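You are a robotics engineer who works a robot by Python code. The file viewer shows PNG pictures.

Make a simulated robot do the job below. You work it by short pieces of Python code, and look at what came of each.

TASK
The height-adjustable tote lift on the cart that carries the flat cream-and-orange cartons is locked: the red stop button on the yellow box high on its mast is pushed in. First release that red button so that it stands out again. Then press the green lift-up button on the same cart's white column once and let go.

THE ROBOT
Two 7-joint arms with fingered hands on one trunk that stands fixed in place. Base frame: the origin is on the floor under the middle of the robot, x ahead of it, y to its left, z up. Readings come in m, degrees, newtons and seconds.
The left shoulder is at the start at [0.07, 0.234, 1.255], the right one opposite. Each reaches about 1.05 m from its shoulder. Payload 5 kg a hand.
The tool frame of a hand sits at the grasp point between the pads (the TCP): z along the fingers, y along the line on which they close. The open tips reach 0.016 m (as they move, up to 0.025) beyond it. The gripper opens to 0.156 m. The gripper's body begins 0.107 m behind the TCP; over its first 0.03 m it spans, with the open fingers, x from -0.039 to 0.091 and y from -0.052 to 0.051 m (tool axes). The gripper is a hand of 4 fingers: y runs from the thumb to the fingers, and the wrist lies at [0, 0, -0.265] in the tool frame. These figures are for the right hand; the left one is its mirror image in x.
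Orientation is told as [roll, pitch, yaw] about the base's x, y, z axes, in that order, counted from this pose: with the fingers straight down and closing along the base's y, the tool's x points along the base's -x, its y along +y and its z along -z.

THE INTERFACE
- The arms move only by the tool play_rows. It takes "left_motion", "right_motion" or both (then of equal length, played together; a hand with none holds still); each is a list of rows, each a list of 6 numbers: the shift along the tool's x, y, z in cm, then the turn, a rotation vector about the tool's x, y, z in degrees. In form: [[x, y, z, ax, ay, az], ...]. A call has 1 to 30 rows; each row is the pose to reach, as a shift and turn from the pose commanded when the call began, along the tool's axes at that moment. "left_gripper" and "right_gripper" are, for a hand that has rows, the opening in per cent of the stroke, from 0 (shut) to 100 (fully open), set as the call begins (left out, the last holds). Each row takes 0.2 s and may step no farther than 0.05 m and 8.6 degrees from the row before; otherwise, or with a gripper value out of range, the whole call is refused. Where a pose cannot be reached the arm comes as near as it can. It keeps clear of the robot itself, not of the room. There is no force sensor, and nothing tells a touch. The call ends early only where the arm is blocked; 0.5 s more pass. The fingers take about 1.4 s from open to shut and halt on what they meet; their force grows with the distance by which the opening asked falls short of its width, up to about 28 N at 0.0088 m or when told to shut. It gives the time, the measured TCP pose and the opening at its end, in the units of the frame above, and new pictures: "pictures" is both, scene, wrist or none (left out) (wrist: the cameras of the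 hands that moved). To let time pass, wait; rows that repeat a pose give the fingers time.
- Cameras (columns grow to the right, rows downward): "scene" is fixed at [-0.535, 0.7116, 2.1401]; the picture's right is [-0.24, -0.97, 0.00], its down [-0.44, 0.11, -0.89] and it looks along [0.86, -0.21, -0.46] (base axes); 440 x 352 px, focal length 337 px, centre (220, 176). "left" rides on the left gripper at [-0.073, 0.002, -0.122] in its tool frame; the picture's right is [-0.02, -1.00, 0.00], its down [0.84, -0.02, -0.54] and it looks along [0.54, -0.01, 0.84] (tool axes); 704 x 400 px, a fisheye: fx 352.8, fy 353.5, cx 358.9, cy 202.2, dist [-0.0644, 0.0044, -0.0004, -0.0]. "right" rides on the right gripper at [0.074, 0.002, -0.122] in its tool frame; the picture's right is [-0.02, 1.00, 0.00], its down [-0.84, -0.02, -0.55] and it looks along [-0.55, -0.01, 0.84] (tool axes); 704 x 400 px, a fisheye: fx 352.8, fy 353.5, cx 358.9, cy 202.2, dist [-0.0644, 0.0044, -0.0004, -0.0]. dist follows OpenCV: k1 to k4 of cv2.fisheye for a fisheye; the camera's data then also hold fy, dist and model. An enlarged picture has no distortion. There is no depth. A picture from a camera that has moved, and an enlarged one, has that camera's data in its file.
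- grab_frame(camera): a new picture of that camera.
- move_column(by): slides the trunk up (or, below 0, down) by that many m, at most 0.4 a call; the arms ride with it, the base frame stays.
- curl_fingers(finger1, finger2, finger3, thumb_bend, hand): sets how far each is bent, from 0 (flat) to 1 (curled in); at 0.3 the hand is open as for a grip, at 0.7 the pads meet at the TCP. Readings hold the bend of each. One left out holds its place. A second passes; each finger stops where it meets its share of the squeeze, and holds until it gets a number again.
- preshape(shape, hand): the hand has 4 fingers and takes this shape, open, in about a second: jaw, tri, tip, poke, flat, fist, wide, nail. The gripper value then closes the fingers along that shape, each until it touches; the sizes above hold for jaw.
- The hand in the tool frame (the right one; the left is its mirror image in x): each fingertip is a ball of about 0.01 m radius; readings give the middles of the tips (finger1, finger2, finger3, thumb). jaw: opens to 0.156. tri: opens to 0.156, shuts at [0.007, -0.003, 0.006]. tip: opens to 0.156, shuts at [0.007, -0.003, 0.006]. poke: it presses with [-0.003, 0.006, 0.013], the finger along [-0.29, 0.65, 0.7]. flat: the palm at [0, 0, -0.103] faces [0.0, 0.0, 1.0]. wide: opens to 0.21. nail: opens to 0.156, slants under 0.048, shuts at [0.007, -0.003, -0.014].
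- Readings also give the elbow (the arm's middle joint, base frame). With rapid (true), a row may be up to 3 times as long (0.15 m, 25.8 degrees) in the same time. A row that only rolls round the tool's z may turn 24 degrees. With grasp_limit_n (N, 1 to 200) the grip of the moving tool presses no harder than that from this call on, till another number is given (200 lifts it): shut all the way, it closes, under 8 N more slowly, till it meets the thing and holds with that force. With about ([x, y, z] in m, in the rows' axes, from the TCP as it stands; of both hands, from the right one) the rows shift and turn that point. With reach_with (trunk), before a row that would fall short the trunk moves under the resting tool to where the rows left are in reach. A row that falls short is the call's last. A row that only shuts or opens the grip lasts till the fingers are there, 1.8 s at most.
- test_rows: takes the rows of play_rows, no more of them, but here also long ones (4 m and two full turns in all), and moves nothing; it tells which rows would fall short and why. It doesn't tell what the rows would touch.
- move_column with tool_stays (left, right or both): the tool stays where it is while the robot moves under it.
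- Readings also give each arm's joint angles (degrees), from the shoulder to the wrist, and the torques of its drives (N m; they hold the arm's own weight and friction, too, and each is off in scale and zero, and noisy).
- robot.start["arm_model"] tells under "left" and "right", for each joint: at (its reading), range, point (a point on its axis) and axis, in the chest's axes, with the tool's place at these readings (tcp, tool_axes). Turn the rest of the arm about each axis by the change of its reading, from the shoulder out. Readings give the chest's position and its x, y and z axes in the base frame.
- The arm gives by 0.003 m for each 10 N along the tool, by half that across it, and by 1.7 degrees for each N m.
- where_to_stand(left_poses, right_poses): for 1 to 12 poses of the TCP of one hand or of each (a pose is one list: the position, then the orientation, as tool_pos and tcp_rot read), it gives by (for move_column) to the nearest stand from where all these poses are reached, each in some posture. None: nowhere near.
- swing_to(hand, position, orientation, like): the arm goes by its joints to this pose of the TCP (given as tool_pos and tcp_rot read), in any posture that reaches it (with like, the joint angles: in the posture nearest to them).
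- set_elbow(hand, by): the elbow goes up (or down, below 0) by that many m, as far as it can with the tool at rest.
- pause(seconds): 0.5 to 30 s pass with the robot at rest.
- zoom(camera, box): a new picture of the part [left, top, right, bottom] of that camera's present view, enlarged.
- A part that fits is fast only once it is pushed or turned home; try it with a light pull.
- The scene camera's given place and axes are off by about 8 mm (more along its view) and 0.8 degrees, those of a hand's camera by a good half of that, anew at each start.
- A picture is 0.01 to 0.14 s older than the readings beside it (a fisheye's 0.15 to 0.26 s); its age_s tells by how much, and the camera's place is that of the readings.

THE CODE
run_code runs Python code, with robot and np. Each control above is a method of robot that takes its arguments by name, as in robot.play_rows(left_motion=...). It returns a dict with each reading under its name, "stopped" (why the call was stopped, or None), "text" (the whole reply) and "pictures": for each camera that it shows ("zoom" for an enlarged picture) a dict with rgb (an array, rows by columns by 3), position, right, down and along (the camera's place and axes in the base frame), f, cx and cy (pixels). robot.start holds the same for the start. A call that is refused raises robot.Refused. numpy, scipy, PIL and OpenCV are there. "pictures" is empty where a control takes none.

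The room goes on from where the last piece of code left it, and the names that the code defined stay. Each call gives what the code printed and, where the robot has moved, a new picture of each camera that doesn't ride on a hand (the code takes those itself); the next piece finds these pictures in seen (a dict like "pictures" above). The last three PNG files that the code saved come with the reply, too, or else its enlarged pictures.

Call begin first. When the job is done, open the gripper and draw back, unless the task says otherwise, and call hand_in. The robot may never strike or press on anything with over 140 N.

Request:
begin()

```text
The code runs in /workdir/runs/start0.
clock: 0.0
left_tool_pos: [0.0771, 0.5732, 1.4753]
left_tcp_rot: [0.2, 0.1, -0.1]
left_opening: 0.1559
left_shape: jaw
left_bend: [0.3, 0.3, 0.3, 0.3]
left_fingertips: [[-0.0219, 0.0878, 0.006], [0.0221, 0.0879, 0.0059], [0.0225, -0.0888, 0.0063], [-0.0222, -0.0882, 0.0065]]
left_joint angles: [138.1, 0.2, 39.2, 96.6, 28.0, 115.2, 133.9]
left_joint torques: [6.72, -8.55, -6.26, -10.75, 1.18, 0.05, 0.06]
left_elbow: [0.2851, 0.2575, 1.5324]
right_tool_pos: [0.3784, -0.2333, 1.3835]
right_tcp_rot: [0.1, 0.0, -0.2]
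right_opening: 0.1559
right_shape: jaw
right_bend: [0.3, 0.3, 0.3, 0.3]
right_fingertips: [[0.0215, 0.0877, 0.0064], [-0.0222, 0.0872, 0.0062], [-0.0222, -0.0873, 0.0063], [0.0221, -0.0871, 0.0065]]
right_joint angles: [11.0, 135.4, 24.0, 105.4, -34.8, 104.6, 118.9]
right_joint torques: [8.82, 9.82, 9.48, -9.33, 1.21, 0.32, 0.02]
right_elbow: [0.0512, -0.4719, 1.5169]
trunk travel left (down, up): [-0.641, 0.299]
chest position: [0.0013, -0.0001, 1.2556]
chest axes: [[1.0, 0.0, -0.0001], [0.0, 1.0, 0.0], [0.0001, 0.0, 1.0]]
at 0 s; pictures: scene
```

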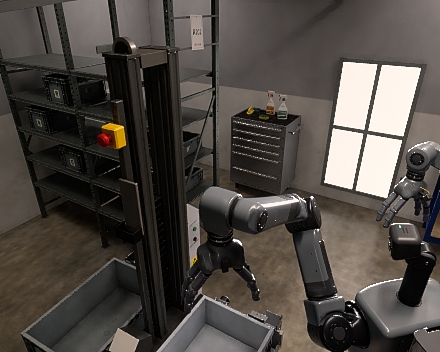

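```python
import numpy as np, cv2
from PIL import Image
print(robot.start.keys())
print(robot.start['arm_model'])
def save(p,name,scale=1):
    im=Image.fromarray(p['rgb'])
    if scale!=1: im=im.resize((int(im.width*scale),int(im.height*scale)),Image.LANCZOS)
    im.save(name)
def info(p): print({k:v for k,v in p.items() if k!='rgb'}, p['rgb'].shape)
r=robot.grab_frame(camera='scene'); info(r['pictures']['scene']); save(r['pictures']['scene'],'s.png',3)
r=robot.grab_frame(camera='left'); info(r['pictures']['left']); save(r['pictures']['left'],'l.png',1.5)
r=robot.grab_frame(camera='right'); info(r['pictures']['right']); save(r['pictures']['right'],'r.png',1.5)
```

```text
dict_keys(['stopped', 'text', 'clock', 'left_tool_pos', 'left_tcp_rot', 'left_opening', 'left_shape', 'left_bend', 'left_fingertips', 'left_joint angles', 'left_joint torques', 'left_elbow', 'right_tool_pos', 'right_tcp_rot', 'right_opening', 'right_shape', 'right_bend', 'right_fingertips', 'right_joint angles', 'right_joint torques', 'right_elbow', 'trunk travel left (down, up)', 'chest position', 'chest axes', 'pictures', 'arm_model'])
{'left': {'at': [138.05, 0.22, 39.21, 96.64, 28.03, 115.16, 133.91], 'range': [[-66.0, 170.0], [-23.0, 147.0], [-147.0, 147.0], [2.0, 144.0], [-164.0, 164.0], [-115.0, 115.0], [-172.0, 172.0]], 'point': [[0.0699, 0.157, 0.0001], [0.0699, 0.2336, 0.0001], [0.1404, 0.234, 0.0785], [0.2858, 0.2557, 0.2784], [0.2173, 0.3431, 0.3623], [0.0772, 0.5722, 0.485], [0.0772, 0.5723, 0.43]], 'axis': [[0.0, -1.0, 0.0], [-0.7438, 0.0, 0.6684], [-0.6684, -0.0039, -0.7438], [-0.4682, -0.7749, 0.4247], [0.6514, -0.6274, -0.4267], [-0.6939, -0.7201, -0.0003], [0.001, -0.0014, 1.0]], 'slides': [False, False, False, False, False, False, False], 'tcp': [0.0769, 0.5726, 0.2203], 'tool_axes':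 [[-1.0, 0.0004, 0.001], [0.0004, 1.0, 0.0014], [-0.001, 0.0014, -1.0]]}, 'right': {'at': [11.04, 135.39, 24.03, 105.4, -34.75, 104.63, 118.91], 'range': [[-66.0, 170.0], [-23.0, 147.0], [-147.0, 147.0], [2.0, 144.0], [-164.0, 164.0], [-115.0, 115.0], [-172.0, 172.0]], 'point': [[0.0699, -0.157, 0.0001], [0.0699, -0.2336, 0.0001], [0.0555, -0.3076, 0.0737], [0.0496, -0.4709, 0.2606], [0.1672, -0.4275, 0.321], [0.3781, -0.2342, 0.3939], [0.3782, -0.2341, 0.3389]], 'axis': [[0.0, -1.0, 0.0], [-0.9815, 0.0, -0.1916], [-0.1364, -0.7023, 0.6987], [-0.5226, 0.6502, 0.5515], [0.8476, 0.466, 0.2537], [-0.4818, 0.8763, 0.0001], [0.0009, 0.0007, -1.0]], 'slides': [False, False, False, False, False, False, False], 'tcp': [0.3784, -0.234, 0.1293], 'tool_axes': [[-1.0, 0.0019, -0.0009], [0.0019, 1.0, 0.0007], [0.0009, 0.0007, -1.0]]}}
{'position': array([-0.535 ,  0.7116,  2.1401]), 'right': array([-0.2391, -0.971 ,  0.    ]), 'down': array([-0.4439,  0.1093, -0.8894]), 'along': array([ 0.8636, -0.2126, -0.4572]), 'f': 336.9, 'cx': 220.0, 'cy': 176.0, 'age_s': 0.102} (352, 440, 3)
{'position': array([0.1499, 0.5747, 1.5958]), 'right': array([ 0.0236, -0.9997, -0.0023]), 'down': array([-0.8386, -0.021 ,  0.5444]), 'along': array([-0.5443, -0.011 , -0.8389]), 'f': 352.8, 'cx': 358.9, 'cy': 202.2, 'fy': 353.5, 'dist': array([-0.0644,  0.0044, -0.0004, -0.    ]), 'model': 'fisheye', 'age_s': 0.19} (400, 704, 3)
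{'position': array([ 0.3041, -0.2312,  1.5069]), 'right': array([2.570e-02, 9.997e-01, 7.000e-04]), 'down': array([ 0.838 , -0.0219,  0.5453]), 'along': array([ 0.5451, -0.0134, -0.8382]), 'f': 352.8, 'cx': 358.9, 'cy': 202.2, 'fy': 353.5, 'dist': array([-0.0644,  0.0044, -0.0004, -0.    ]), 'model': 'fisheye', 'age_s': 0.18} (400, 704, 3)
at 0 s; pictures: s.png, l.png, r.png
```

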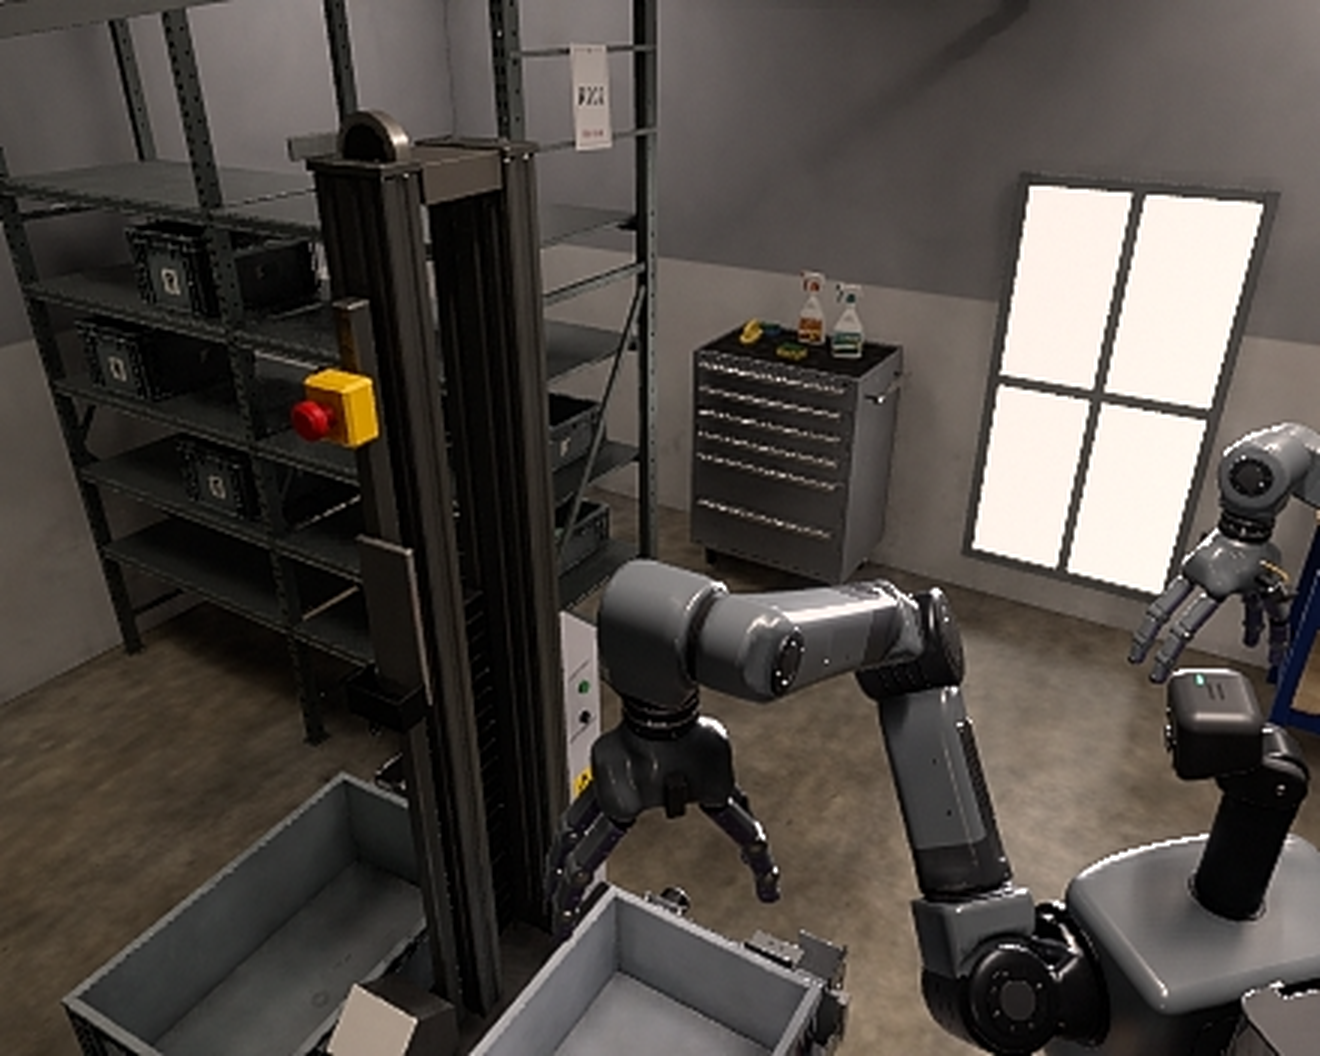

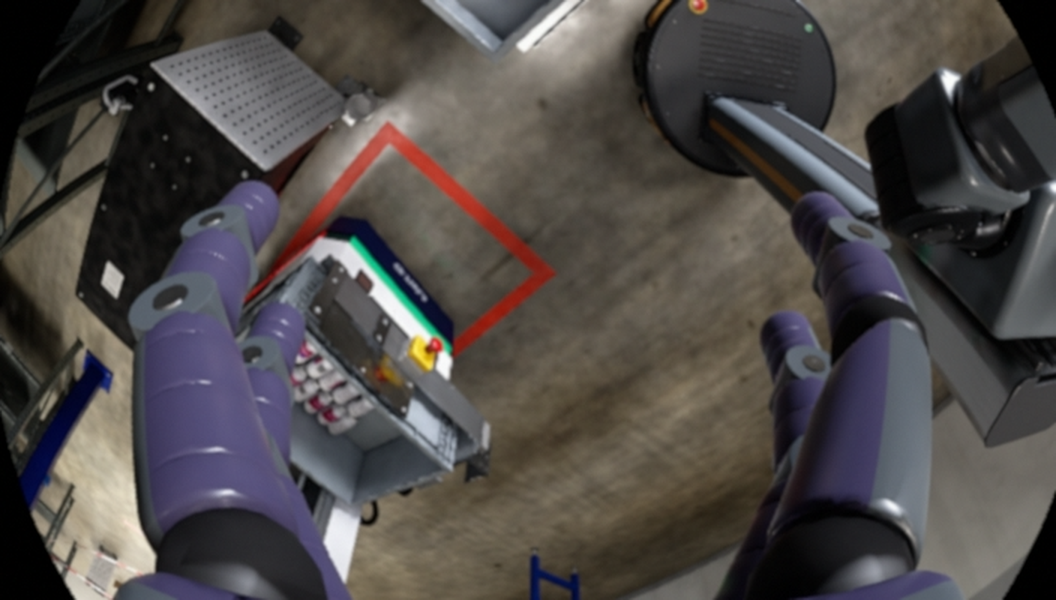

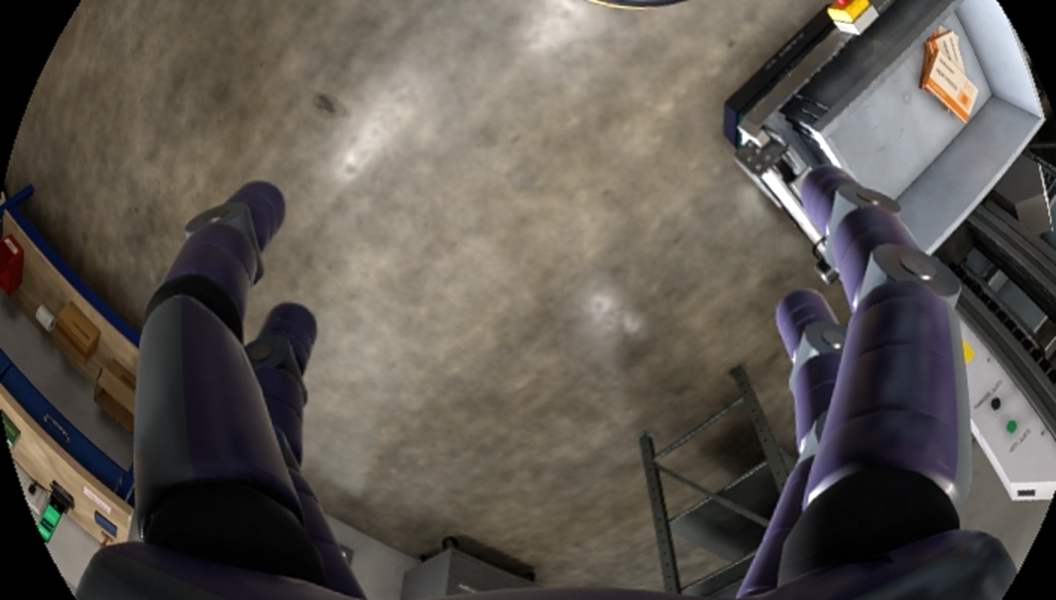

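```python
r=robot.zoom(camera='scene',box=[80,105,150,165]); p=r['pictures']['zoom']; info(p); save(p,'z1.png'); zs0=p
r=robot.zoom(camera='scene',box=[160,190,240,280]); p=r['pictures']['zoom']; info(p); save(p,'z2.png'); zs1=p
r=robot.zoom(camera='right',box=[600,180,704,350]); p=r['pictures']['zoom']; info(p); save(p,'z3.png'); zr0=p
```

```text
{'position': array([-0.535 ,  0.7116,  2.1401]), 'right': array([-0.2391, -0.971 ,  0.    ]), 'down': array([-0.4439,  0.1093, -0.8894]), 'along': array([ 0.8636, -0.2126, -0.4572]), 'f': 1976.2, 'cx': 836.0, 'cy': 416.5, 'age_s': 0.102} (352, 440, 3)
{'position': array([-0.535 ,  0.7116,  2.1401]), 'right': array([-0.2391, -0.971 ,  0.    ]), 'down': array([-0.4439,  0.1093, -0.8894]), 'along': array([ 0.8636, -0.2126, -0.4572]), 'f': 1317.5, 'cx': 298.2, 'cy': -54.8, 'age_s': 0.102} (352, 440, 3)
{'position': array([ 0.3041, -0.2312,  1.5069]), 'right': array([2.570e-02, 9.997e-01, 7.000e-04]), 'down': array([ 0.838 , -0.0219,  0.5453]), 'along': array([ 0.5451, -0.0134, -0.8382]), 'f': 312.0, 'cx': 34.7, 'cy': 34.7, 'age_s': 0.18} (704, 704, 3)
at 0 s; pictures: z1.png, z2.png, z3.png
```

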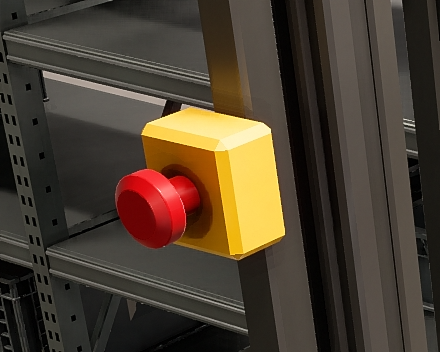

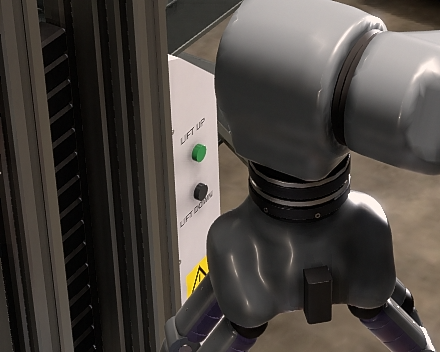

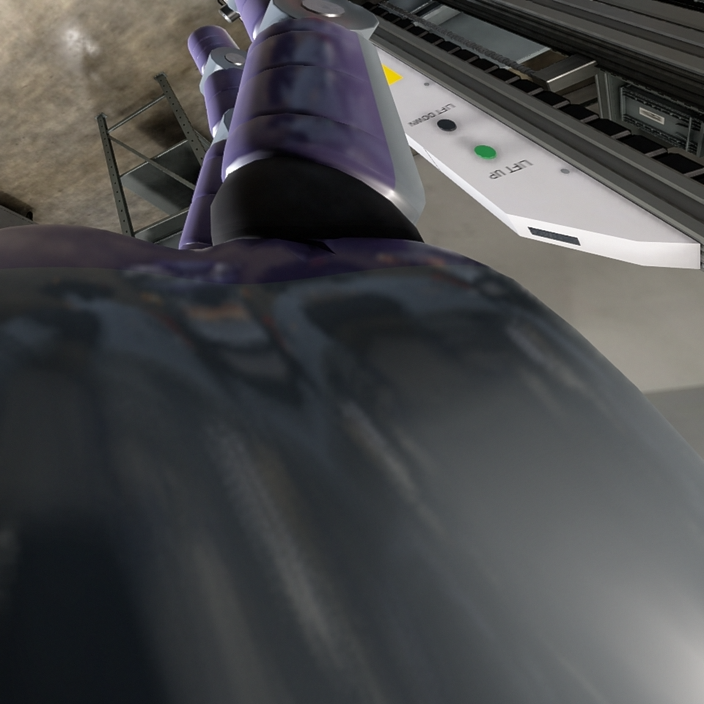

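```python
from scipy.spatial.transform import Rotation as Rot
np.set_printoptions(precision=4,suppress=True,linewidth=160)
def ray(p,u,v):
    if p.get('model')=='fisheye':
        K=np.array([[p['f'],0,p['cx']],[0,p['fy'],p['cy']],[0,0,1]])
        xd=(u-p['cx'])/p['f']; yd=(v-p['cy'])/p['fy']; td=np.hypot(xd,yd); k=p['dist']; t=td
        for i in range(30):
            t=td/(1+k[0]*t**2+k[1]*t**4+k[2]*t**6+k[3]*t**8)
        d=np.array([np.sin(t)*xd/max(td,1e-9),np.sin(t)*yd/max(td,1e-9),np.cos(t)])
    else:
        d=np.array([(u-p['cx'])/p['f'],(v-p['cy'])/p.get('fy',p['f']),1])
    w=d[0]*p['right']+d[1]*p['down']+d[2]*p['along']
    return np.array(p['position']),w/np.linalg.norm(w)
def proj(p,X):
    d=np.array(X)-p['position']; c=np.array([d@p['right'],d@p['down'],d@p['along']])
    if p.get('model')=='fisheye':
        rr=np.hypot(c[0],c[1]); t=np.arctan2(rr,c[2]); k=p['dist']
        td=t*(1+k[0]*t**2+k[1]*t**4+k[2]*t**6+k[3]*t**8)
        return np.array([p['cx']+p['f']*td*c[0]/rr,p['cy']+p['fy']*td*c[1]/rr])
    return np.array([p['cx']+p['f']*c[0]/c[2],p['cy']+p.get('fy',p['f'])*c[1]/c[2]])
def tri(rays):
    A=np.zeros((3,3));b=np.zeros(3)
    for o,d in rays:
        M=np.eye(3)-np.outer(d,d);A+=M;b+=M@o
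    X=np.linalg.solve(A,b)
    return X,[round(float(np.linalg.norm(np.cross(X-o,d))),4) for o,d in rays]
def onz(r,z):
    o,d=r; return o+d*(z-o[2])/d[2]
print(tri([ray(zs1,199,153),ray(zr0,485,152)]))
print(tri([ray(zs1,201,191),ray(zr0,447,125)]))
o,d=ray(zs0,145,212); print(o,d)
for t in (0.8,0.9,1.0,1.1,1.2,1.3): print(t,o+t*d, 68/1976*t)
S0=robot.grab_frame(camera='scene')['pictures']['scene']
R0=robot.grab_frame(camera='right')['pictures']['right']
L0=robot.grab_frame(camera='left')['pictures']['left']
r=robot.zoom(camera='right',box=[480,0,704,200]); p=r['pictures']['zoom']; info(p); save(p,'z1.png'); zr1=p
r=robot.zoom(camera='scene',box=[0,240,300,352]); p=r['pictures']['zoom']; info(p); save(p,'z2.png',2); zs2=p
r=robot.zoom(camera='left',box=[170,130,350,340]); p=r['pictures']['zoom']; info(p); save(p,'z3.png'); zl0=p
```

```text
(array([0.7749, 0.5143, 1.1755]), [0.0002, 0.0002])
(array([0.7745, 0.5138, 1.118 ]), [0.0001, 0.0001])
[-0.535   0.7116  2.1401] [ 0.933   0.1086 -0.3431]
0.8 [0.2114 0.7985 1.8657] 0.027530364372469637
0.9 [0.3047 0.8094 1.8313] 0.030971659919028338
1.0 [0.398  0.8202 1.797 ] 0.03441295546558704
1.1 [0.4913 0.8311 1.7627] 0.03785425101214575
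1.2 [0.5846 0.8419 1.7284] 0.04129554655870445
1.3 [0.6779 0.8528 1.6941] 0.04473684210526316
{'position': array([ 0.3041, -0.2312,  1.5069]), 'right': array([0.0257, 0.9997, 0.0007]), 'down': array([ 0.838 , -0.0219,  0.5453]), 'along': array([ 0.5451, -0.0134, -0.8382]), 'f': 329.3, 'cx': -2.3, 'cy': 706.1, 'age_s': 0.18} (704, 704, 3)
{'position': array([-0.535 ,  0.7116,  2.1401]), 'right': array([-0.2391, -0.971 ,  0.    ]), 'down': array([-0.4439,  0.1093, -0.8894]), 'along': array([ 0.8636, -0.2126, -0.4572]), 'f': 494.1, 'cx': 322.7, 'cy': 93.9, 'age_s': 0.102} (352, 440, 3)
{'position': array([0.1499, 0.5747, 1.5958]), 'right': array([ 0.0236, -0.9997, -0.0023]), 'down': array([-0.8386, -0.021 ,  0.5444]), 'along': array([-0.5443, -0.011 , -0.8389]), 'f': 985.5, 'cx': 687.8, 'cy': 232.8, 'age_s': 0.19} (704, 704, 3)
at 0 s; pictures: z1.png, z2.png, z3.png
```

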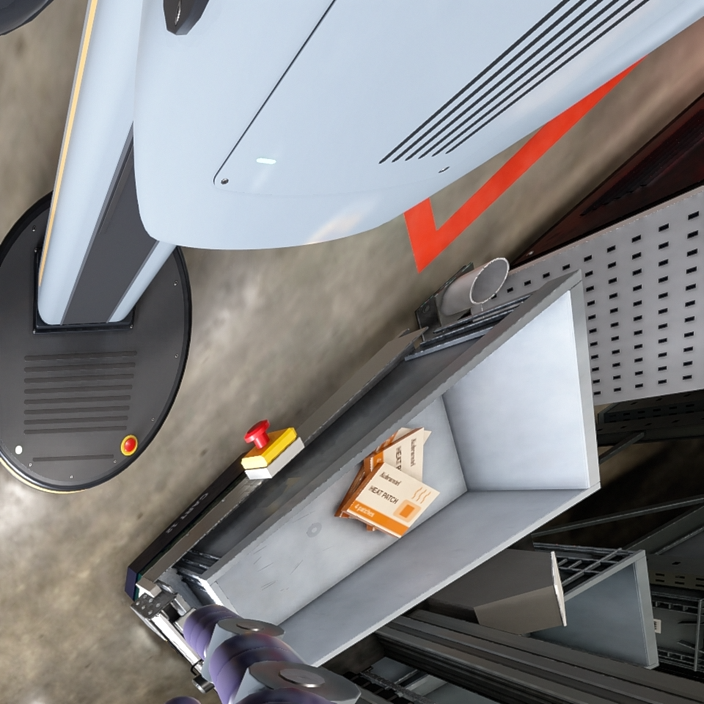

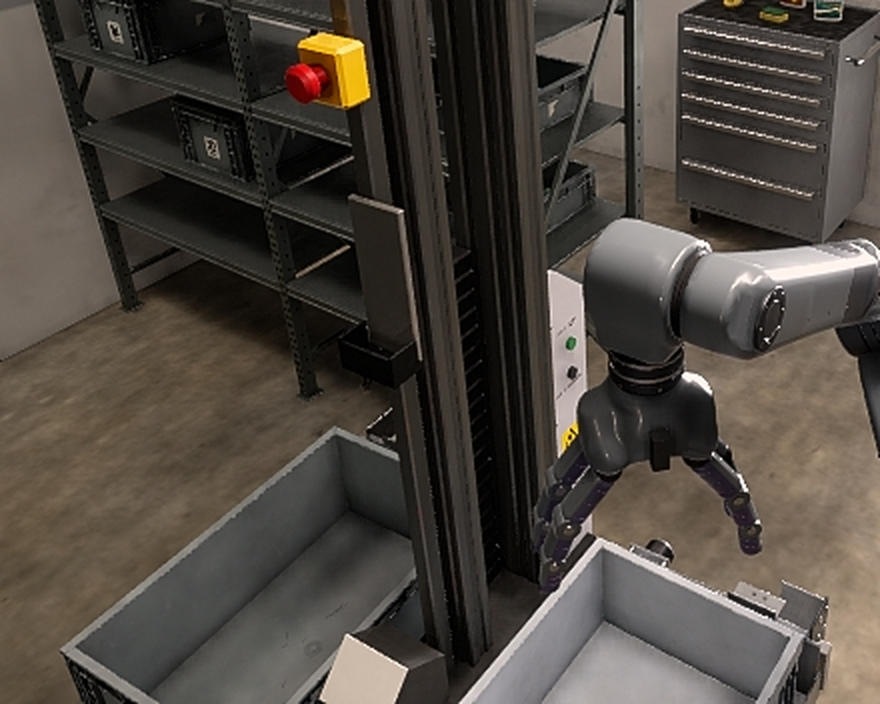

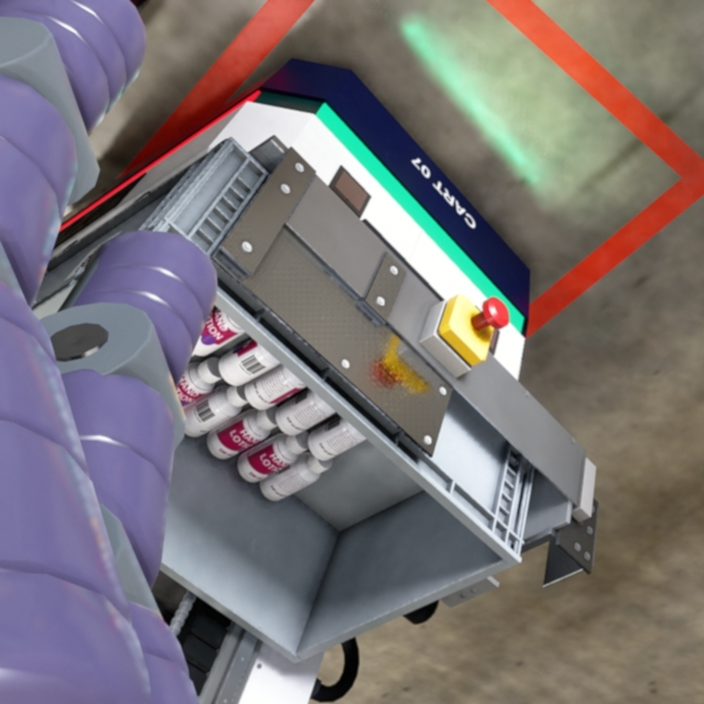

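```python
R0m=np.array([[-1,0,0],[0,1,0],[0,0,-1.]])
def rpy2R(rpy): return Rot.from_euler('xyz',rpy,degrees=True).as_matrix()@R0m
def R2rpy(R): return Rot.from_matrix(R@R0m.T).as_euler('xyz',degrees=True)
def frame(z,y):
    z=np.array(z,float);z/=np.linalg.norm(z);y=np.array(y,float);y=y-z*(y@z);y/=np.linalg.norm(y)
    return np.column_stack([np.cross(y,z),y,z])
for a,b in [((602,540),(805,632)),((602,540),(462,703)),((335,428),(63,652)),((335,428),(410,455))]:
    A=onz(ray(zs2,a[0]/2,a[1]/2),0.9);B=onz(ray(zs2,b[0]/2,b[1]/2),0.9);d=B-A
    print(A,B,np.degrees(np.arctan2(d[1],d[0])),np.linalg.norm(d))
print(tri([ray(zs2,805/2,632/2),ray(zr1,200,582)]))
# mast top
for a,b in [((308,160),(390,168)),((390,168),(535,147))]:
    A=onz(ray(S0,a[0]/3,a[1]/3),2.0);B=onz(ray(S0,b[0]/3,b[1]/3),2.0);d=B-A
    print(A,B,np.degrees(np.arctan2(d[1],d[0])),np.linalg.norm(d))
# yellow box edges
for a,b in [((141,135),(218,151)),((231,147),(271,133))]:
    A=onz(ray(zs0,*a),1.8);B=onz(ray(zs0,*b),1.8);d=B-A
    print(A,B,np.degrees(np.arctan2(d[1],d[0])),np.linalg.norm(d))
print(R2rpy(rpy2R([10,20,30])))
```

```text
[0.6117 0.5018 0.9   ] [0.3701 0.2481 0.9   ] -133.6160023935677 0.3503386353818627
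[0.6117 0.5018 0.9   ] [0.3761 0.7447 0.9   ] 134.1274982675848 0.3384729709423784
[0.995  0.9307 0.9   ] [0.5931 1.2941 0.9   ] 137.87518600268015 0.5418187883807655
[0.995  0.9307 0.9   ] [0.8879 0.7974 0.9   ] -128.77855478739696 0.1710053535778151
(array([0.4741, 0.1988, 0.7648]), [0.0048, 0.0048])
[0.6295 0.8017 2.    ] [0.5482 0.7194 2.    ] -134.64471428455573 0.11562167676432752
[0.5482 0.7194 2.    ] [0.6836 0.558  2.    ] -50.03017429022349 0.2107160078063229
[0.5053 0.8282 1.8   ] [0.4701 0.7885 1.8   ] -131.55013784822697 0.05304367416486128
[0.4748 0.7822 1.8   ] [0.4923 0.7625 1.8   ] -48.337685352730425 0.02640728159283096
[10. 20. 30.]
at 0 s; pictures: none, as the robot has not moved
```

```python
AM=robot.start['arm_model']
def fk(side,q,chest=np.array([0.0013,0,1.2556])):
    m=AM[side]; T=np.eye(4); pts=[]
    for i in range(7):
        a=np.array(m['axis'][i]);a=a/np.linalg.norm(a);p=np.array(m['point'][i])
        pts.append(T[:3,:3]@p+T[:3,3]+chest)
        R=Rot.from_rotvec(a*np.radians(q[i]-m['at'][i])).as_matrix()
        Ti=np.eye(4);Ti[:3,:3]=R;Ti[:3,3]=p-R@p
        T=T@Ti
    P=T[:3,:3]@np.array(m['tcp'])+T[:3,3]+chest
    Rt=T[:3,:3]@np.array(m['tool_axes']).T
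    return P,Rt,np.array(pts)
from scipy.optimize import least_squares
def ik(side,P,R,q0,chestz,w=1e-4):
    rg=np.array(AM[side]['range']);ch=np.array([0.0013,0,chestz]);q0=np.clip(q0,rg[:,0]+1.1,rg[:,1]-1.1)
    def f(q):
        p,r,_=fk(side,q,ch)
        return np.r_[p-P,0.3*Rot.from_matrix(r@R.T).as_rotvec(),w*np.radians(q-q0)]
    s=least_squares(f,q0,bounds=(rg[:,0]+1,rg[:,1]-1))
    return s.x,np.linalg.norm(s.fun[:6])
print(fk('left',robot.start['left_joint angles']))
B=np.array([0.48,0.82,1.77])
for az in (-45,-30,-15,0,20,43):
  for ys in (1,-1):
    R=frame([np.cos(np.radians(az)),np.sin(np.radians(az)),0],[0,0,ys])
    r=robot.where_to_stand(left_poses=[list(B)+list(R2rpy(R))])
    print(az,ys,r['text'])
```

```text
(array([0.0781, 0.5724, 1.4762]), array([[-1.    ,  0.0008, -0.0005],
       [ 0.0008,  1.    ,  0.0013],
       [ 0.0005,  0.0013, -1.    ]]), array([[0.0712, 0.157 , 1.2557],
       [0.0712, 0.2336, 1.2557],
       [0.1416, 0.234 , 1.3342],
       [0.2869, 0.2556, 1.5342],
       [0.2184, 0.3429, 1.6181],
       [0.0783, 0.572 , 1.7409],
       [0.0783, 0.5721, 1.6859]]))
-45 1 by: None
-45 -1 by: None
-30 1 by: None
-30 -1 by: None
-15 1 by: 0.2
-15 -1 by: 0.2
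0 1 by: 0.2
0 -1 by: 0.2
20 1 by: 0.2
20 -1 by: 0.2
43 1 by: 0.1
43 -1 by: 0.1
at 0 s; pictures: scene
```

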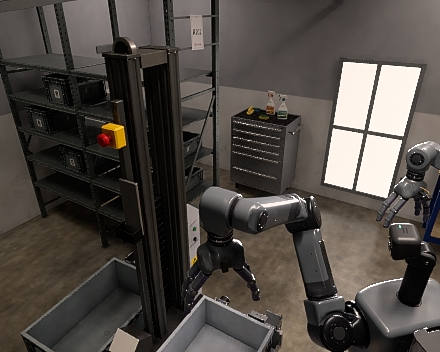

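```python
rng=np.random.default_rng(0)
def sols(side,P,R,cz,n=25):
    rg=np.array(AM[side]['range']);out=[]
    for i in range(n):
        q,e=ik(side,P,R,rng.uniform(rg[:,0],rg[:,1]),cz)
        if e<1e-3:
            out.append(q)
    return out
def margin(side,q):
    rg=np.array(AM[side]['range']);return np.minimum(q-rg[:,0],rg[:,1]-q).min()
def azv(az,el=0): 
    a,e=np.radians([az,el]);return np.array([np.cos(a)*np.cos(e),np.sin(a)*np.cos(e),np.sin(e)])
for az,ys in ((0,-1),(0,1),(43,-1)):
    R=frame(azv(az),[0,0,ys])
    print(az,ys)
    S=sols('left',B,R,1.5356,14)
    for q in sorted(S,key=lambda q:-margin('left',q))[:7]:
        print(q.round(0),round(margin('left',q)),fk('left',q,np.array([0,0,1.5356]))[2][3])
```

```text
0 -1
[118. 109. -77.  70. -52.  56. -49.] 38 [-0.0083  0.5761  1.502 ]
[ 25.  67.  59.  68. -96.  79. -42.] 36 [0.133  0.5672 1.4394]
[-32.  73.  87.  69. -67.  63. -45.] 34 [0.0316 0.5787 1.4723]
[ 80. 118. -63.  75. -20.  45. -63.] 29 [-0.0619  0.5587  1.5742]
[ 79. 118. -63.  75. -19.  45. -64.] 29 [-0.0631  0.5579  1.5767]
[  51.   58.   56.   69. -117.   91.  -46.] 24 [0.2088 0.5455 1.4462]
[-16.  70.  81.  88.  96. -67. 157.] 15 [0.0513 0.5755 1.45  ]
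0 1
[-28.  71.  89.  88. 101. -64. -24.] 38 [0.0311 0.5762 1.4604]
[111. 110. -74.  71. -47.  54. 129.] 37 [-0.0186  0.5744  1.5119]
[109. 110. -73.  71. -46.  53. 129.] 37 [-0.0218  0.5738  1.5152]
[ 20.  66.  60.  88.  82. -79. -23.] 36 [0.1256 0.5654 1.4292]
[-36.  72.  89.  69. -65.  62. 135.] 30 [0.026  0.5786 1.4756]
[ 37.  61.  53.  88.  73. -86. -25.] 29 [0.1734 0.5538 1.4293]
[155.  21.  97.  88. 113.  91.  70.] 15 [0.2083 0.3889 1.8208]
43 -1
[ 85.   9.  48. 105. -20. -76. 134.] 32 [0.4141 0.3114 1.5283]
[ 138.  112.  -84.  101. -133.   56.   18.] 31 [-0.0006  0.5715  1.4622]
[  96.  117.  -57.  100. -125.   46.   30.] 30 [-0.0638  0.5602  1.5407]
[ -20.   67.   81.  101. -137.   60.   12.] 27 [0.0375 0.5691 1.4309]
[ 67.  22.  40. 107.  -6. -79. 153.] 19 [0.3723 0.3857 1.4357]
[ 43. 146. -54. 110.  12. -19. -64.] 1 [-0.1027  0.4539  1.7507]
[ 94.   2.  70. 111. 163.  74. -72.] 1 [0.4177 0.2794 1.5744]
at 0 s; pictures: none, as the robot has not moved
```

```python
ST={}
def upd(r,show=True):
    ST.update({k:v for k,v in r.items() if k not in('pictures','text')})
    if show:
        print('stopped',r['stopped'],'t',r.get('clock'))
        for s in ('left','right'):
            if s+'_tool_pos' in r: print(s,r[s+'_tool_pos'],r[s+'_tcp_rot'],'open',r[s+'_opening'],'q',r[s+'_joint angles'],'elb',r[s+'_elbow'])
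        print('chest',r.get('chest position'))
    return r
r=upd(robot.move_column(by=0.27))
cz=ST['chest position'][2]
Pv=np.array([0.24,0.78,1.77]);Rv=frame(azv(0),[0,0,-1])
q0=np.array(ST['left_joint angles'])
S=sols('left',Pv,Rv,cz,25)
for q in sorted(S,key=lambda q:np.abs(q-q0).max())[:12]:
    path=[fk('left',q0+(q-q0)*t,np.array([0,0,cz])) for t in np.linspace(0,1,15)]
    P=np.array([p[0] for p in path])
    print(q.round(0),round(margin('left',q)),path[-1][2][3],P.min(0),P.max(0))
```

```text
stopped None t 3.9
left [0.0776, 0.5728, 1.7442] [0.2, 0.1, -0.1] open 0.1559 q [138.1, 0.4, 39.0, 96.2, 28.1, 115.4, 133.9] elb [0.2852, 0.2565, 1.8013]
right [0.3785, -0.2336, 1.6532] [0.1, 0.0, -0.2] open 0.1559 q [11.1, 135.6, 24.0, 105.1, -34.6, 104.8, 118.8] elb [0.0488, -0.4721, 1.7825]
chest [0.0013, -0.0003, 1.5214]
[162. 115. -69.  78. -83.  96. -36.] 8 [0.0204 0.5641 1.408 ] [-0.1959  0.2719  1.7362] [0.2387 0.78   1.9928]
[  36.   67.   84.   79. -110.  114.  -38.] 1 [0.1356 0.5703 1.4384] [0.0337 0.5345 1.6995] [0.2388 0.78   1.8103]
[136. 122. -61.  79. -67.  85. -38.] 25 [-0.0524  0.5474  1.416 ] [-0.1848  0.2997  1.7369] [0.2387 0.78   2.0028]
[ 87. 146. -50.  92. 159. -61. 135.] 1 [-0.2058  0.4511  1.5571] [-0.2406  0.5729  1.7442] [0.3041 0.7856 2.2427]
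[ 87. 146. -50.  92. 159. -61. 135.] 1 [-0.2058  0.4511  1.5571] [-0.2406  0.5729  1.7442] [0.3041 0.7856 2.2427]
[100. 139. -49.  94. 143. -65. 145.] 8 [-0.181   0.4808  1.4991] [-0.2824  0.5729  1.7442] [0.2704 0.78   2.2457]
[-49.  56. 120.  79. -63.  82. -40.] 17 [-0.0706  0.5415  1.4216] [0.0768 0.5729 1.6261] [0.2387 0.78   1.77  ]
[ 86. 146. -67.  86. -10.  61. -66.] 1 [-0.2029  0.4551  1.5542] [-0.1632  0.349   1.7358] [0.2926 0.78   2.0245]
[ 86. 146. -67.  86. -10.  61. -66.] 1 [-0.2029  0.4551  1.5542] [-0.1632  0.349   1.7358] [0.2926 0.78   2.0245]
[142. 122. -58.  98. 108. -86. 161.] 11 [-0.0423  0.5469  1.4041] [-0.3974  0.5107  1.7442] [0.2387 0.78   2.2382]
[-64.  48. 130.  96. 127. -73. 153.] 2 [-0.133   0.5124  1.4464] [-0.0035  0.5729  1.4685] [0.2387 1.0478 1.7766]
[-65.  50. 120.  81. -48.  74. -45.] 1 [-0.1236  0.5195  1.4482] [0.0705 0.5729 1.603 ] [0.2387 0.78   1.77  ]
at 4 s; pictures: scene
```

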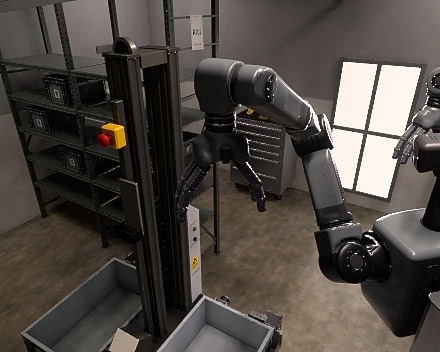

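```python
q,e=ik('left',Pv,Rv,np.array([0,67,95,79,-88,98,-40.]),cz);print(q,e)
path=[fk('left',q0+(q-q0)*t,np.array([0,0,cz])) for t in np.linspace(0,1,8)]
for p in path: print(p[0],p[2][3],p[2][5])
r=upd(robot.swing_to(hand='left',position=list(Pv),orientation=list(R2rpy(Rv)),like=list(q)))
robot.pause(seconds=0.5)
L1=robot.grab_frame(camera='left')['pictures']['left'];save(L1,'l.png',1.5);info(L1)
print(proj(L1,B))
```

```text
[  0.0755  66.8695 102.559   78.0188 -92.6976 102.3391 -35.4076] 7.714463242917665e-09
[0.0768 0.5729 1.7442] [0.2855 0.2567 1.8   ] [0.0774 0.5721 2.0089]
[0.0739 0.5785 1.6847] [0.3603 0.3181 1.7034] [0.211  0.6764 1.8888]
[0.0593 0.5765 1.68  ] [0.3858 0.3763 1.5877] [0.2478 0.7519 1.7414]
[0.0699 0.5851 1.7094] [0.3601 0.4297 1.4783] [0.2017 0.7984 1.6247]
[0.1094 0.6137 1.7402] [0.2939 0.4767 1.3978] [0.1114 0.8191 1.5733]
[0.1596 0.6619 1.7558] [0.2069 0.5162 1.3604] [0.0219 0.8194 1.5935]
[0.203  0.7213 1.7611] [0.1228 0.5472 1.3686] [-0.0306  0.8047  1.6688]
[0.2387 0.78   1.77  ] [0.0629 0.5693 1.4129] [-0.026   0.7801  1.77  ]
stopped None t 10.8
left [0.2395, 0.7806, 1.7709] [-89.8, -0.3, 89.8] open 0.1559 q [169.8, 18.9, 73.9, 98.3, 97.2, 110.5, -114.7] elb [0.1184, 0.3758, 1.8445]
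right [0.3783, -0.2332, 1.6536] [0.1, 0.0, -0.2] open 0.1559 q [11.1, 135.4, 23.9, 105.5, -34.7, 104.6, 118.9] elb [0.048, -0.4747, 1.7881]
chest [0.0, 0.0011, 1.5251]
{'position': array([0.1167, 0.8539, 1.7685]), 'right': array([0.0018, 0.0219, 0.9997]), 'down': array([-0.546 , -0.8376,  0.0194]), 'along': array([ 0.8378, -0.546 ,  0.0104]), 'f': 352.8, 'cx': 358.9, 'cy': 202.2, 'fy': 353.5, 'dist': array([-0.0644,  0.0044, -0.0004, -0.    ]), 'model': 'fisheye', 'age_s': 0.186} (400, 704, 3)
[360.2981  33.4929]
at 11 s; pictures: scene, l.png
```

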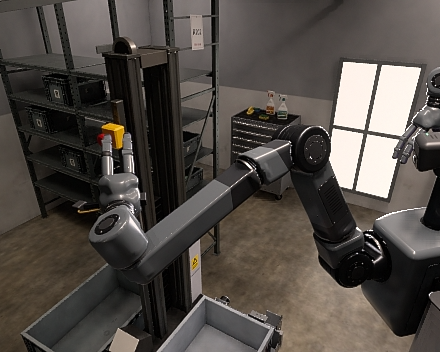

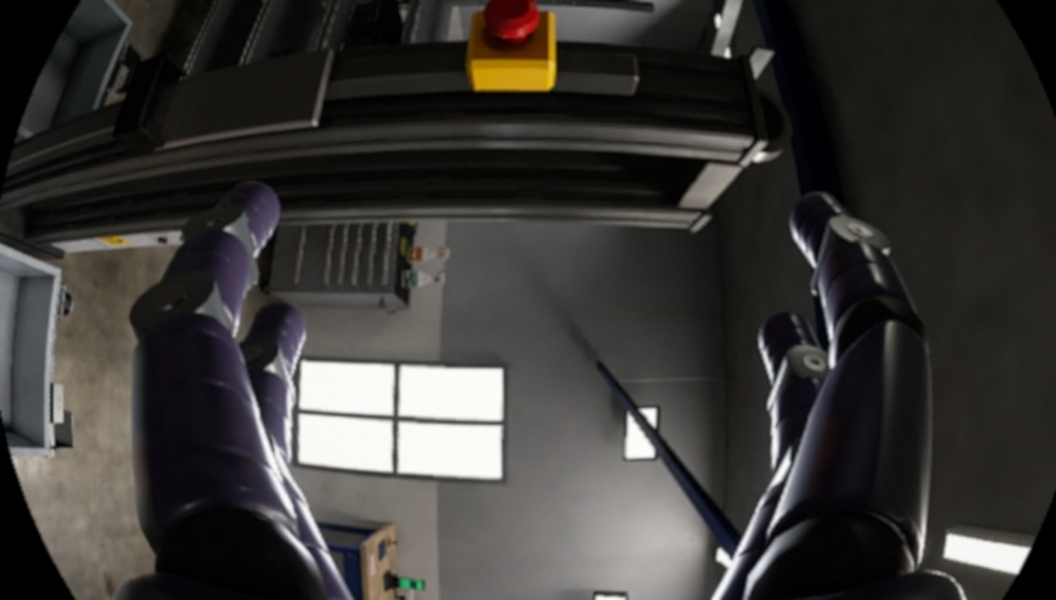

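```python
r=robot.zoom(camera='left',box=[300,0,384,70]); p=r['pictures']['zoom']; info(p); save(p,'z1.png'); zl1=p
```

```text
{'position': array([0.1167, 0.8539, 1.7685]), 'right': array([0.0018, 0.0219, 0.9997]), 'down': array([-0.546 , -0.8376,  0.0194]), 'along': array([ 0.8378, -0.546 ,  0.0104]), 'f': 2529.3, 'cx': 494.8, 'cy': 1702.2, 'age_s': 0.186} (704, 704, 3)
at 11 s; pictures: z1.png
```

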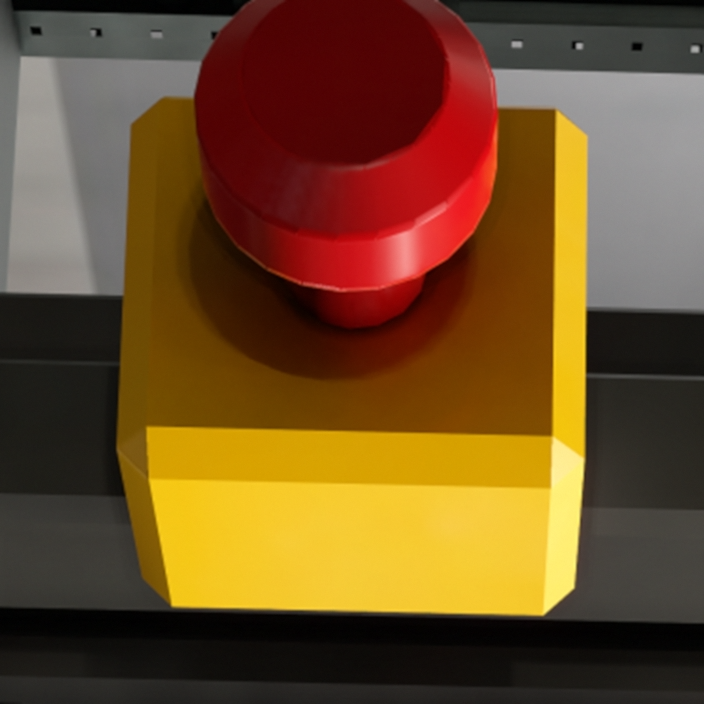

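```python
print('face',tri([ray(zl1,345,68),ray(zs0,143,213)]))
print('nt',tri([ray(zl1,553,436),ray(zs0,218,151)]))
print('ft',tri([ray(zl1,556,110),ray(zs0,141,135)]))
print('tb',tri([ray(zl1,544,614),ray(zs0,271,133)]))
def cur(side): return np.array(ST[side+'_tool_pos']),rpy2R(ST[side+'_tcp_rot'])
def mkrows(side,P,R,step=0.03,astep=6,base=None):
    P0,Rc=base if base is not None else cur(side)
    d=Rc.T@(np.array(P)-P0); rv=Rot.from_matrix(Rc.T@R).as_rotvec(degrees=True)
    n=int(max(1,np.ceil(np.linalg.norm(d)/step),np.ceil(np.linalg.norm(rv)/astep)))
    return [[float(x) for x in np.r_[d*100*k/n,rv*k/n]] for k in range(1,n+1)]
def go(side,P,R,step=0.03,astep=6,grip=None,test=False,show=True,**kw):
    rows=mkrows(side,P,R,step,astep)
    assert len(rows)<=30,len(rows)
    a={side+'_motion':rows}
    if test: 
        r=robot.test_rows(**a); print(r['text']); return r
    if grip is not None: a[side+'_gripper']=grip
    return upd(robot.play_rows(**a,**kw),show)
def grab(c):
    return robot.grab_frame(camera=c)['pictures'][c]
def zoomat(c,X,half,name=None,scale=1):
    p=grab(c);u,v=proj(p,X);H,W=p['rgb'].shape[:2]
    box=[int(max(0,u-half)),int(max(0,v-half)),int(min(W,u+half)),int(min(H,v+half))]
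    z=robot.zoom(camera=c,box=box)['pictures']['zoom']
    if name: save(z,name,scale)
    return z
go('left',[0.34,0.85,1.77],frame(azv(10),[0,0,-1]),test=True)
```

```text
face (array([0.5485, 0.8453, 1.7438]), [0.0069, 0.0069])
nt (array([0.5515, 0.7996, 1.7752]), [0.0055, 0.0055])
ft (array([0.5852, 0.8419, 1.7756]), [0.0051, 0.0051])
tb (array([0.5756, 0.7706, 1.7752]), [0.0048, 0.0048])
every row is in reach
left fingertips at the last pose, as now bent (base frame): [[0.343, 0.872, 1.681], [0.35, 0.829, 1.681], [0.35, 0.83, 1.857], [0.342, 0.873, 1.857]]
at 11 s; pictures: scene
```

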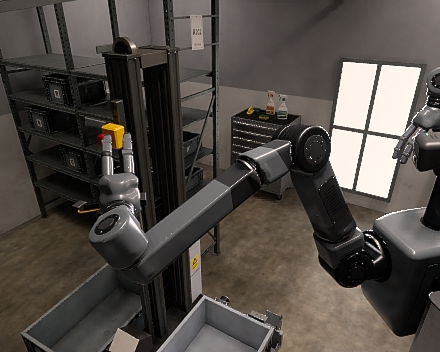

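```python
B=np.array([0.55,0.84,1.748])
V=[]
for i,(P,az) in enumerate([([0.36,0.87,1.75],15),([0.34,0.70,1.75],50)]):
    go('left',P,frame(azv(az),[0,0,-1]))
    upd(robot.pause(seconds=0.5),False)
    z=zoomat('left',B+[0.015,-0.015,0],60,f'z{i}.png');V.append(z);info(z)
save(grab('left'),'l.png',1.5)
```

```text
stopped None t 13.7
left [0.363, 0.8712, 1.7485] [-90.2, 0.3, 105.1] open 0.1559 q [153.2, 19.9, 85.9, 96.4, 120.2, 91.2, -111.0] elb [0.2111, 0.3842, 1.8107]
right [0.3783, -0.2333, 1.6537] [0.1, 0.0, -0.2] open 0.1559 q [11.1, 135.4, 23.9, 105.5, -34.7, 104.6, 118.9] elb [0.048, -0.4747, 1.7881]
chest [-0.0001, 0.001, 1.5252]
{'position': array([0.2261, 0.9091, 1.7453]), 'right': array([-0.0112,  0.0267,  0.9995]), 'down': array([-0.3049, -0.9522,  0.0221]), 'along': array([ 0.9523, -0.3045,  0.0188]), 'f': 1999.7, 'cx': 375.1, 'cy': 495.7, 'age_s': 0.176} (704, 704, 3)
stopped None t 17.9
left [0.3361, 0.696, 1.7529] [-90.1, 0.1, 140.0] open 0.1559 q [102.0, -16.7, 64.7, 141.9, 148.9, 80.0, -82.0] elb [0.4027, 0.1603, 1.6103]
right [0.3784, -0.2336, 1.6536] [0.2, 0.0, -0.2] open 0.1559 q [11.2, 135.4, 23.9, 105.6, -34.7, 104.5, 118.9] elb [0.0522, -0.4696, 1.7861]
chest [0.0, 0.0008, 1.5256]
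{'position': array([0.2017, 0.6501, 1.7501]), 'right': array([-0.0216,  0.0145,  0.9997]), 'down': array([ 0.2906, -0.9566,  0.0202]), 'along': array([0.9565, 0.291 , 0.0165]), 'f': 1957.4, 'cx': 393.4, 'cy': 676.7, 'age_s': 0.166} (704, 704, 3)
at 18 s; pictures: scene, z0.png, z1.png, l.png
```

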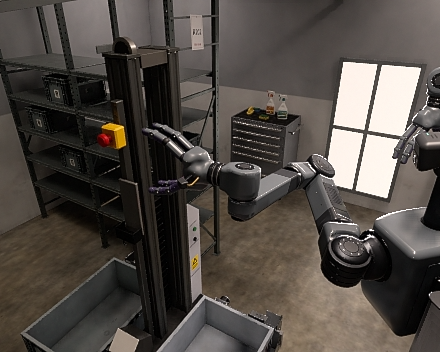

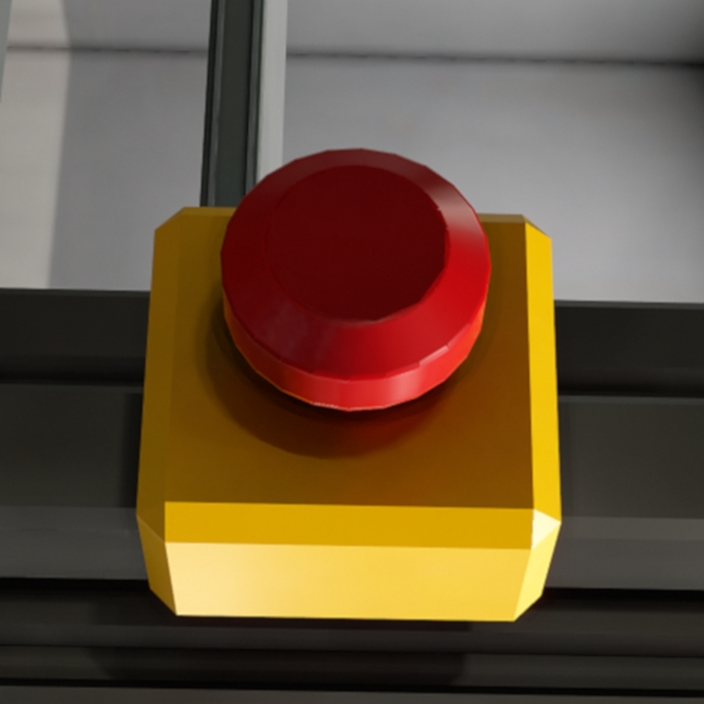

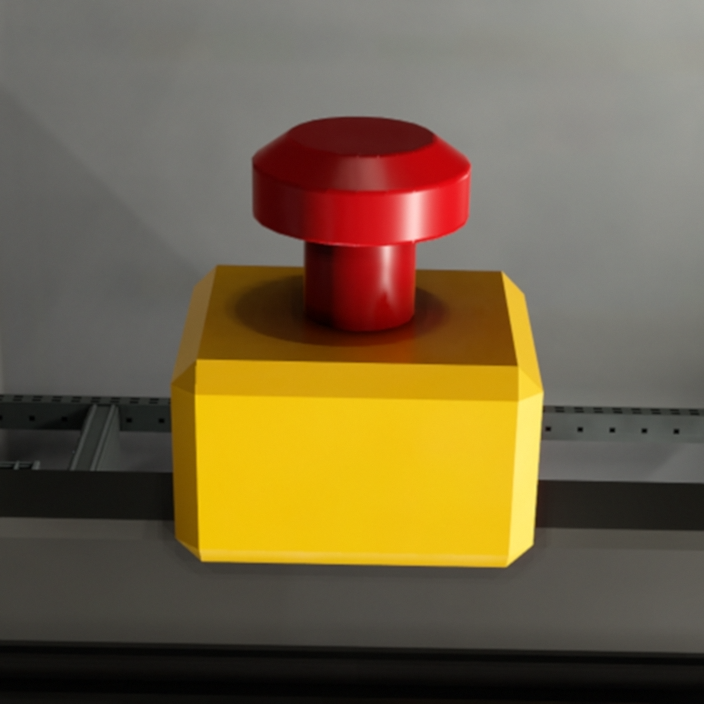

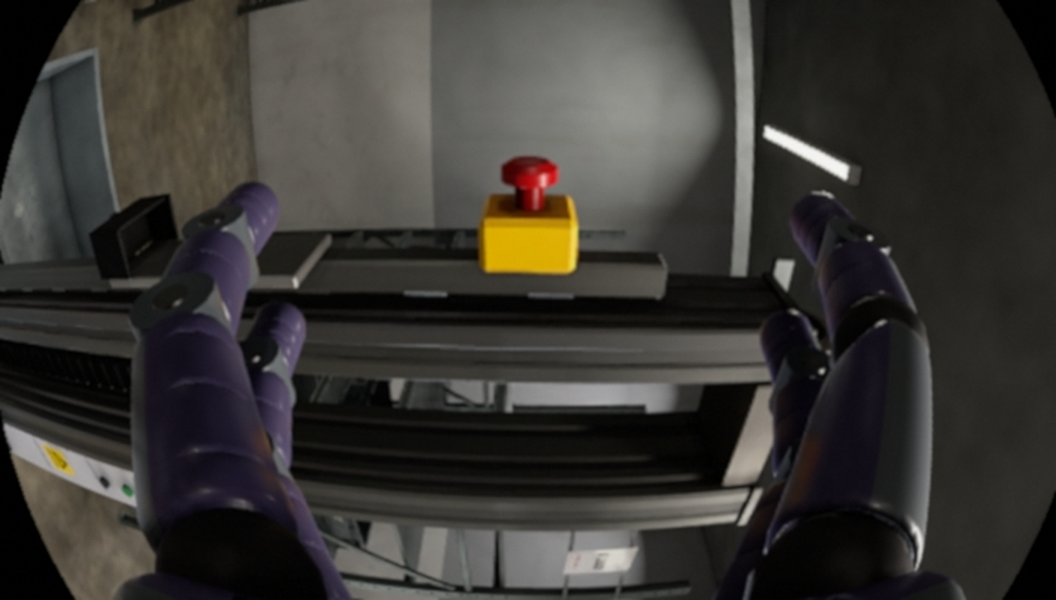

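```python
obs={'nt':[(553,436),(533,509),(518,366)],'nb':[(147,427),(163,502),(197,359)],'ft':[(556,110),(524,215),(503,271)],'fb':[(163,97),(184,207),(217,265)],
'st':[(550,487),(531,549),(517,401)],'sb':[(150,479),(165,542),(196,394)],'bt':[(544,614),(515,621),(507,567)],'bb':[(172,606),(177,615),(201,561)],'face':[(345,68),(357,242),(362,136)]}
cams=[zl1,V[0],V[1]];X={}
for k,o in obs.items():
    X[k],e=tri([ray(c,*uv) for c,uv in zip(cams,o)]);print(k,X[k],e)
C=(X['nt']+X['nb']+X['ft']+X['fb'])/4
t=(X['ft']+X['fb']-X['nt']-X['nb'])/2;print('tangent',t,np.linalg.norm(t),np.degrees(np.arctan2(t[1],t[0])))
n=X['face']-C;print(C,n,np.linalg.norm(n),np.degrees(np.arctan2(n[1],n[0])))
n2=X['st']+X['sb']-X['bt']-X['bb'];print(np.degrees(np.arctan2(n2[1],n2[0])))
dist=(X['face']-V[1]['position'])@V[1]['along'];print('dia',218/V[1]['f']*dist,'stem',111/V[1]['f']*dist)
```

```text
nt [0.5288 0.8091 1.7772] [0.002, 0.0016, 0.0008]
nb [0.5285 0.809  1.7181] [0.002, 0.0016, 0.0009]
ft [0.5669 0.8493 1.7771] [0.0024, 0.0021, 0.0011]
fb [0.5671 0.8494 1.7181] [0.0021, 0.0017, 0.0006]
st [0.5291 0.8022 1.7771] [0.0019, 0.0016, 0.0008]
sb [0.5288 0.8021 1.7183] [0.0021, 0.0016, 0.0009]
bt [0.5556 0.7798 1.7774] [0.0016, 0.0012, 0.0006]
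bb [0.5553 0.7797 1.7179] [0.0017, 0.0013, 0.0011]
face [0.5228 0.853  1.7477] [0.0012, 0.001, 0.0006]
tangent [ 0.0383  0.0403 -0.0001] 0.05565771008517834 46.44687308585483
[0.5478 0.8292 1.7476] [-0.025   0.0238  0.0001] 0.034536892218449244 136.36262051472406
139.73697099251675
dia 0.04077957986122989 stem 0.020763914516497787
at 18 s; pictures: none, as the robot has not moved
```

```python
def hold(side,n=1,grip=None,show=False,**kw):
    a={side+'_motion':[[0,0,0,0,0,0]]*n}
    if grip is not None: a[side+'_gripper']=grip
    return upd(robot.play_rows(**a,**kw),show)
Ljaw=grab('left'); tipsjaw=np.array(ST['left_fingertips']); posejaw=cur('left')
ims=[]
for sh in ('tri','tip'):
    r=upd(robot.preshape(shape=sh,hand='left'),False);print(sh,r['left_opening'],r['left_fingertips'],r['left_bend'])
    for g in (45,25):
        r=hold('left',3,g);print(g,r['left_opening'],r['left_fingertips'],r['left_bend'])
    robot.pause(seconds=0.5)
    save(grab('left'),sh+'.png',1.5)
z=robot.zoom(camera='scene',box=[130,100,270,220])['pictures']['zoom'];save(z,'z.png',2)
```

```text
tri 0.1559 [[-0.0219, 0.0878, 0.006], [0.0221, 0.0879, 0.0059], [0.0225, -0.0888, 0.0063], [-0.0222, -0.0882, 0.0065]] [0.3, 0.3, 0.3, 0.3]
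45 0.0702 [[-0.0219, 0.0438, 0.0059], [0.0226, 0.0442, 0.0057], [0.0217, -0.0443, 0.006], [-0.0222, -0.0448, 0.0058]] [0.52, 0.52, 0.52, 0.52]
25 0.0391 [[-0.0226, 0.0301, 0.0066], [0.0219, 0.0291, 0.0058], [0.022, -0.0281, 0.0056], [-0.0218, -0.0297, 0.0063]] [0.6, 0.6, 0.6, 0.6]
tip 0.1456 [[-0.0225, 0.086, 0.0062], [0.0219, 0.0857, 0.0058], [0.0223, -0.0855, 0.0064], [-0.022, -0.0873, 0.0058]] [0.31, 0.31, 0.31, 0.33]
45 0.0699 [[-0.0225, 0.0444, 0.0064], [0.0215, 0.0439, 0.0065], [0.0216, -0.0434, 0.0055], [-0.0222, -0.0452, 0.0059]] [0.52, 0.52, 0.52, 0.52]
25 0.0377 [[-0.022, 0.0287, 0.0058], [0.0228, 0.0289, 0.0065], [0.0226, -0.0292, 0.0058], [-0.0225, -0.0289, 0.0066]] [0.6, 0.6, 0.6, 0.6]
at 29 s; pictures: scene, tri.png, tip.png, z.png
```

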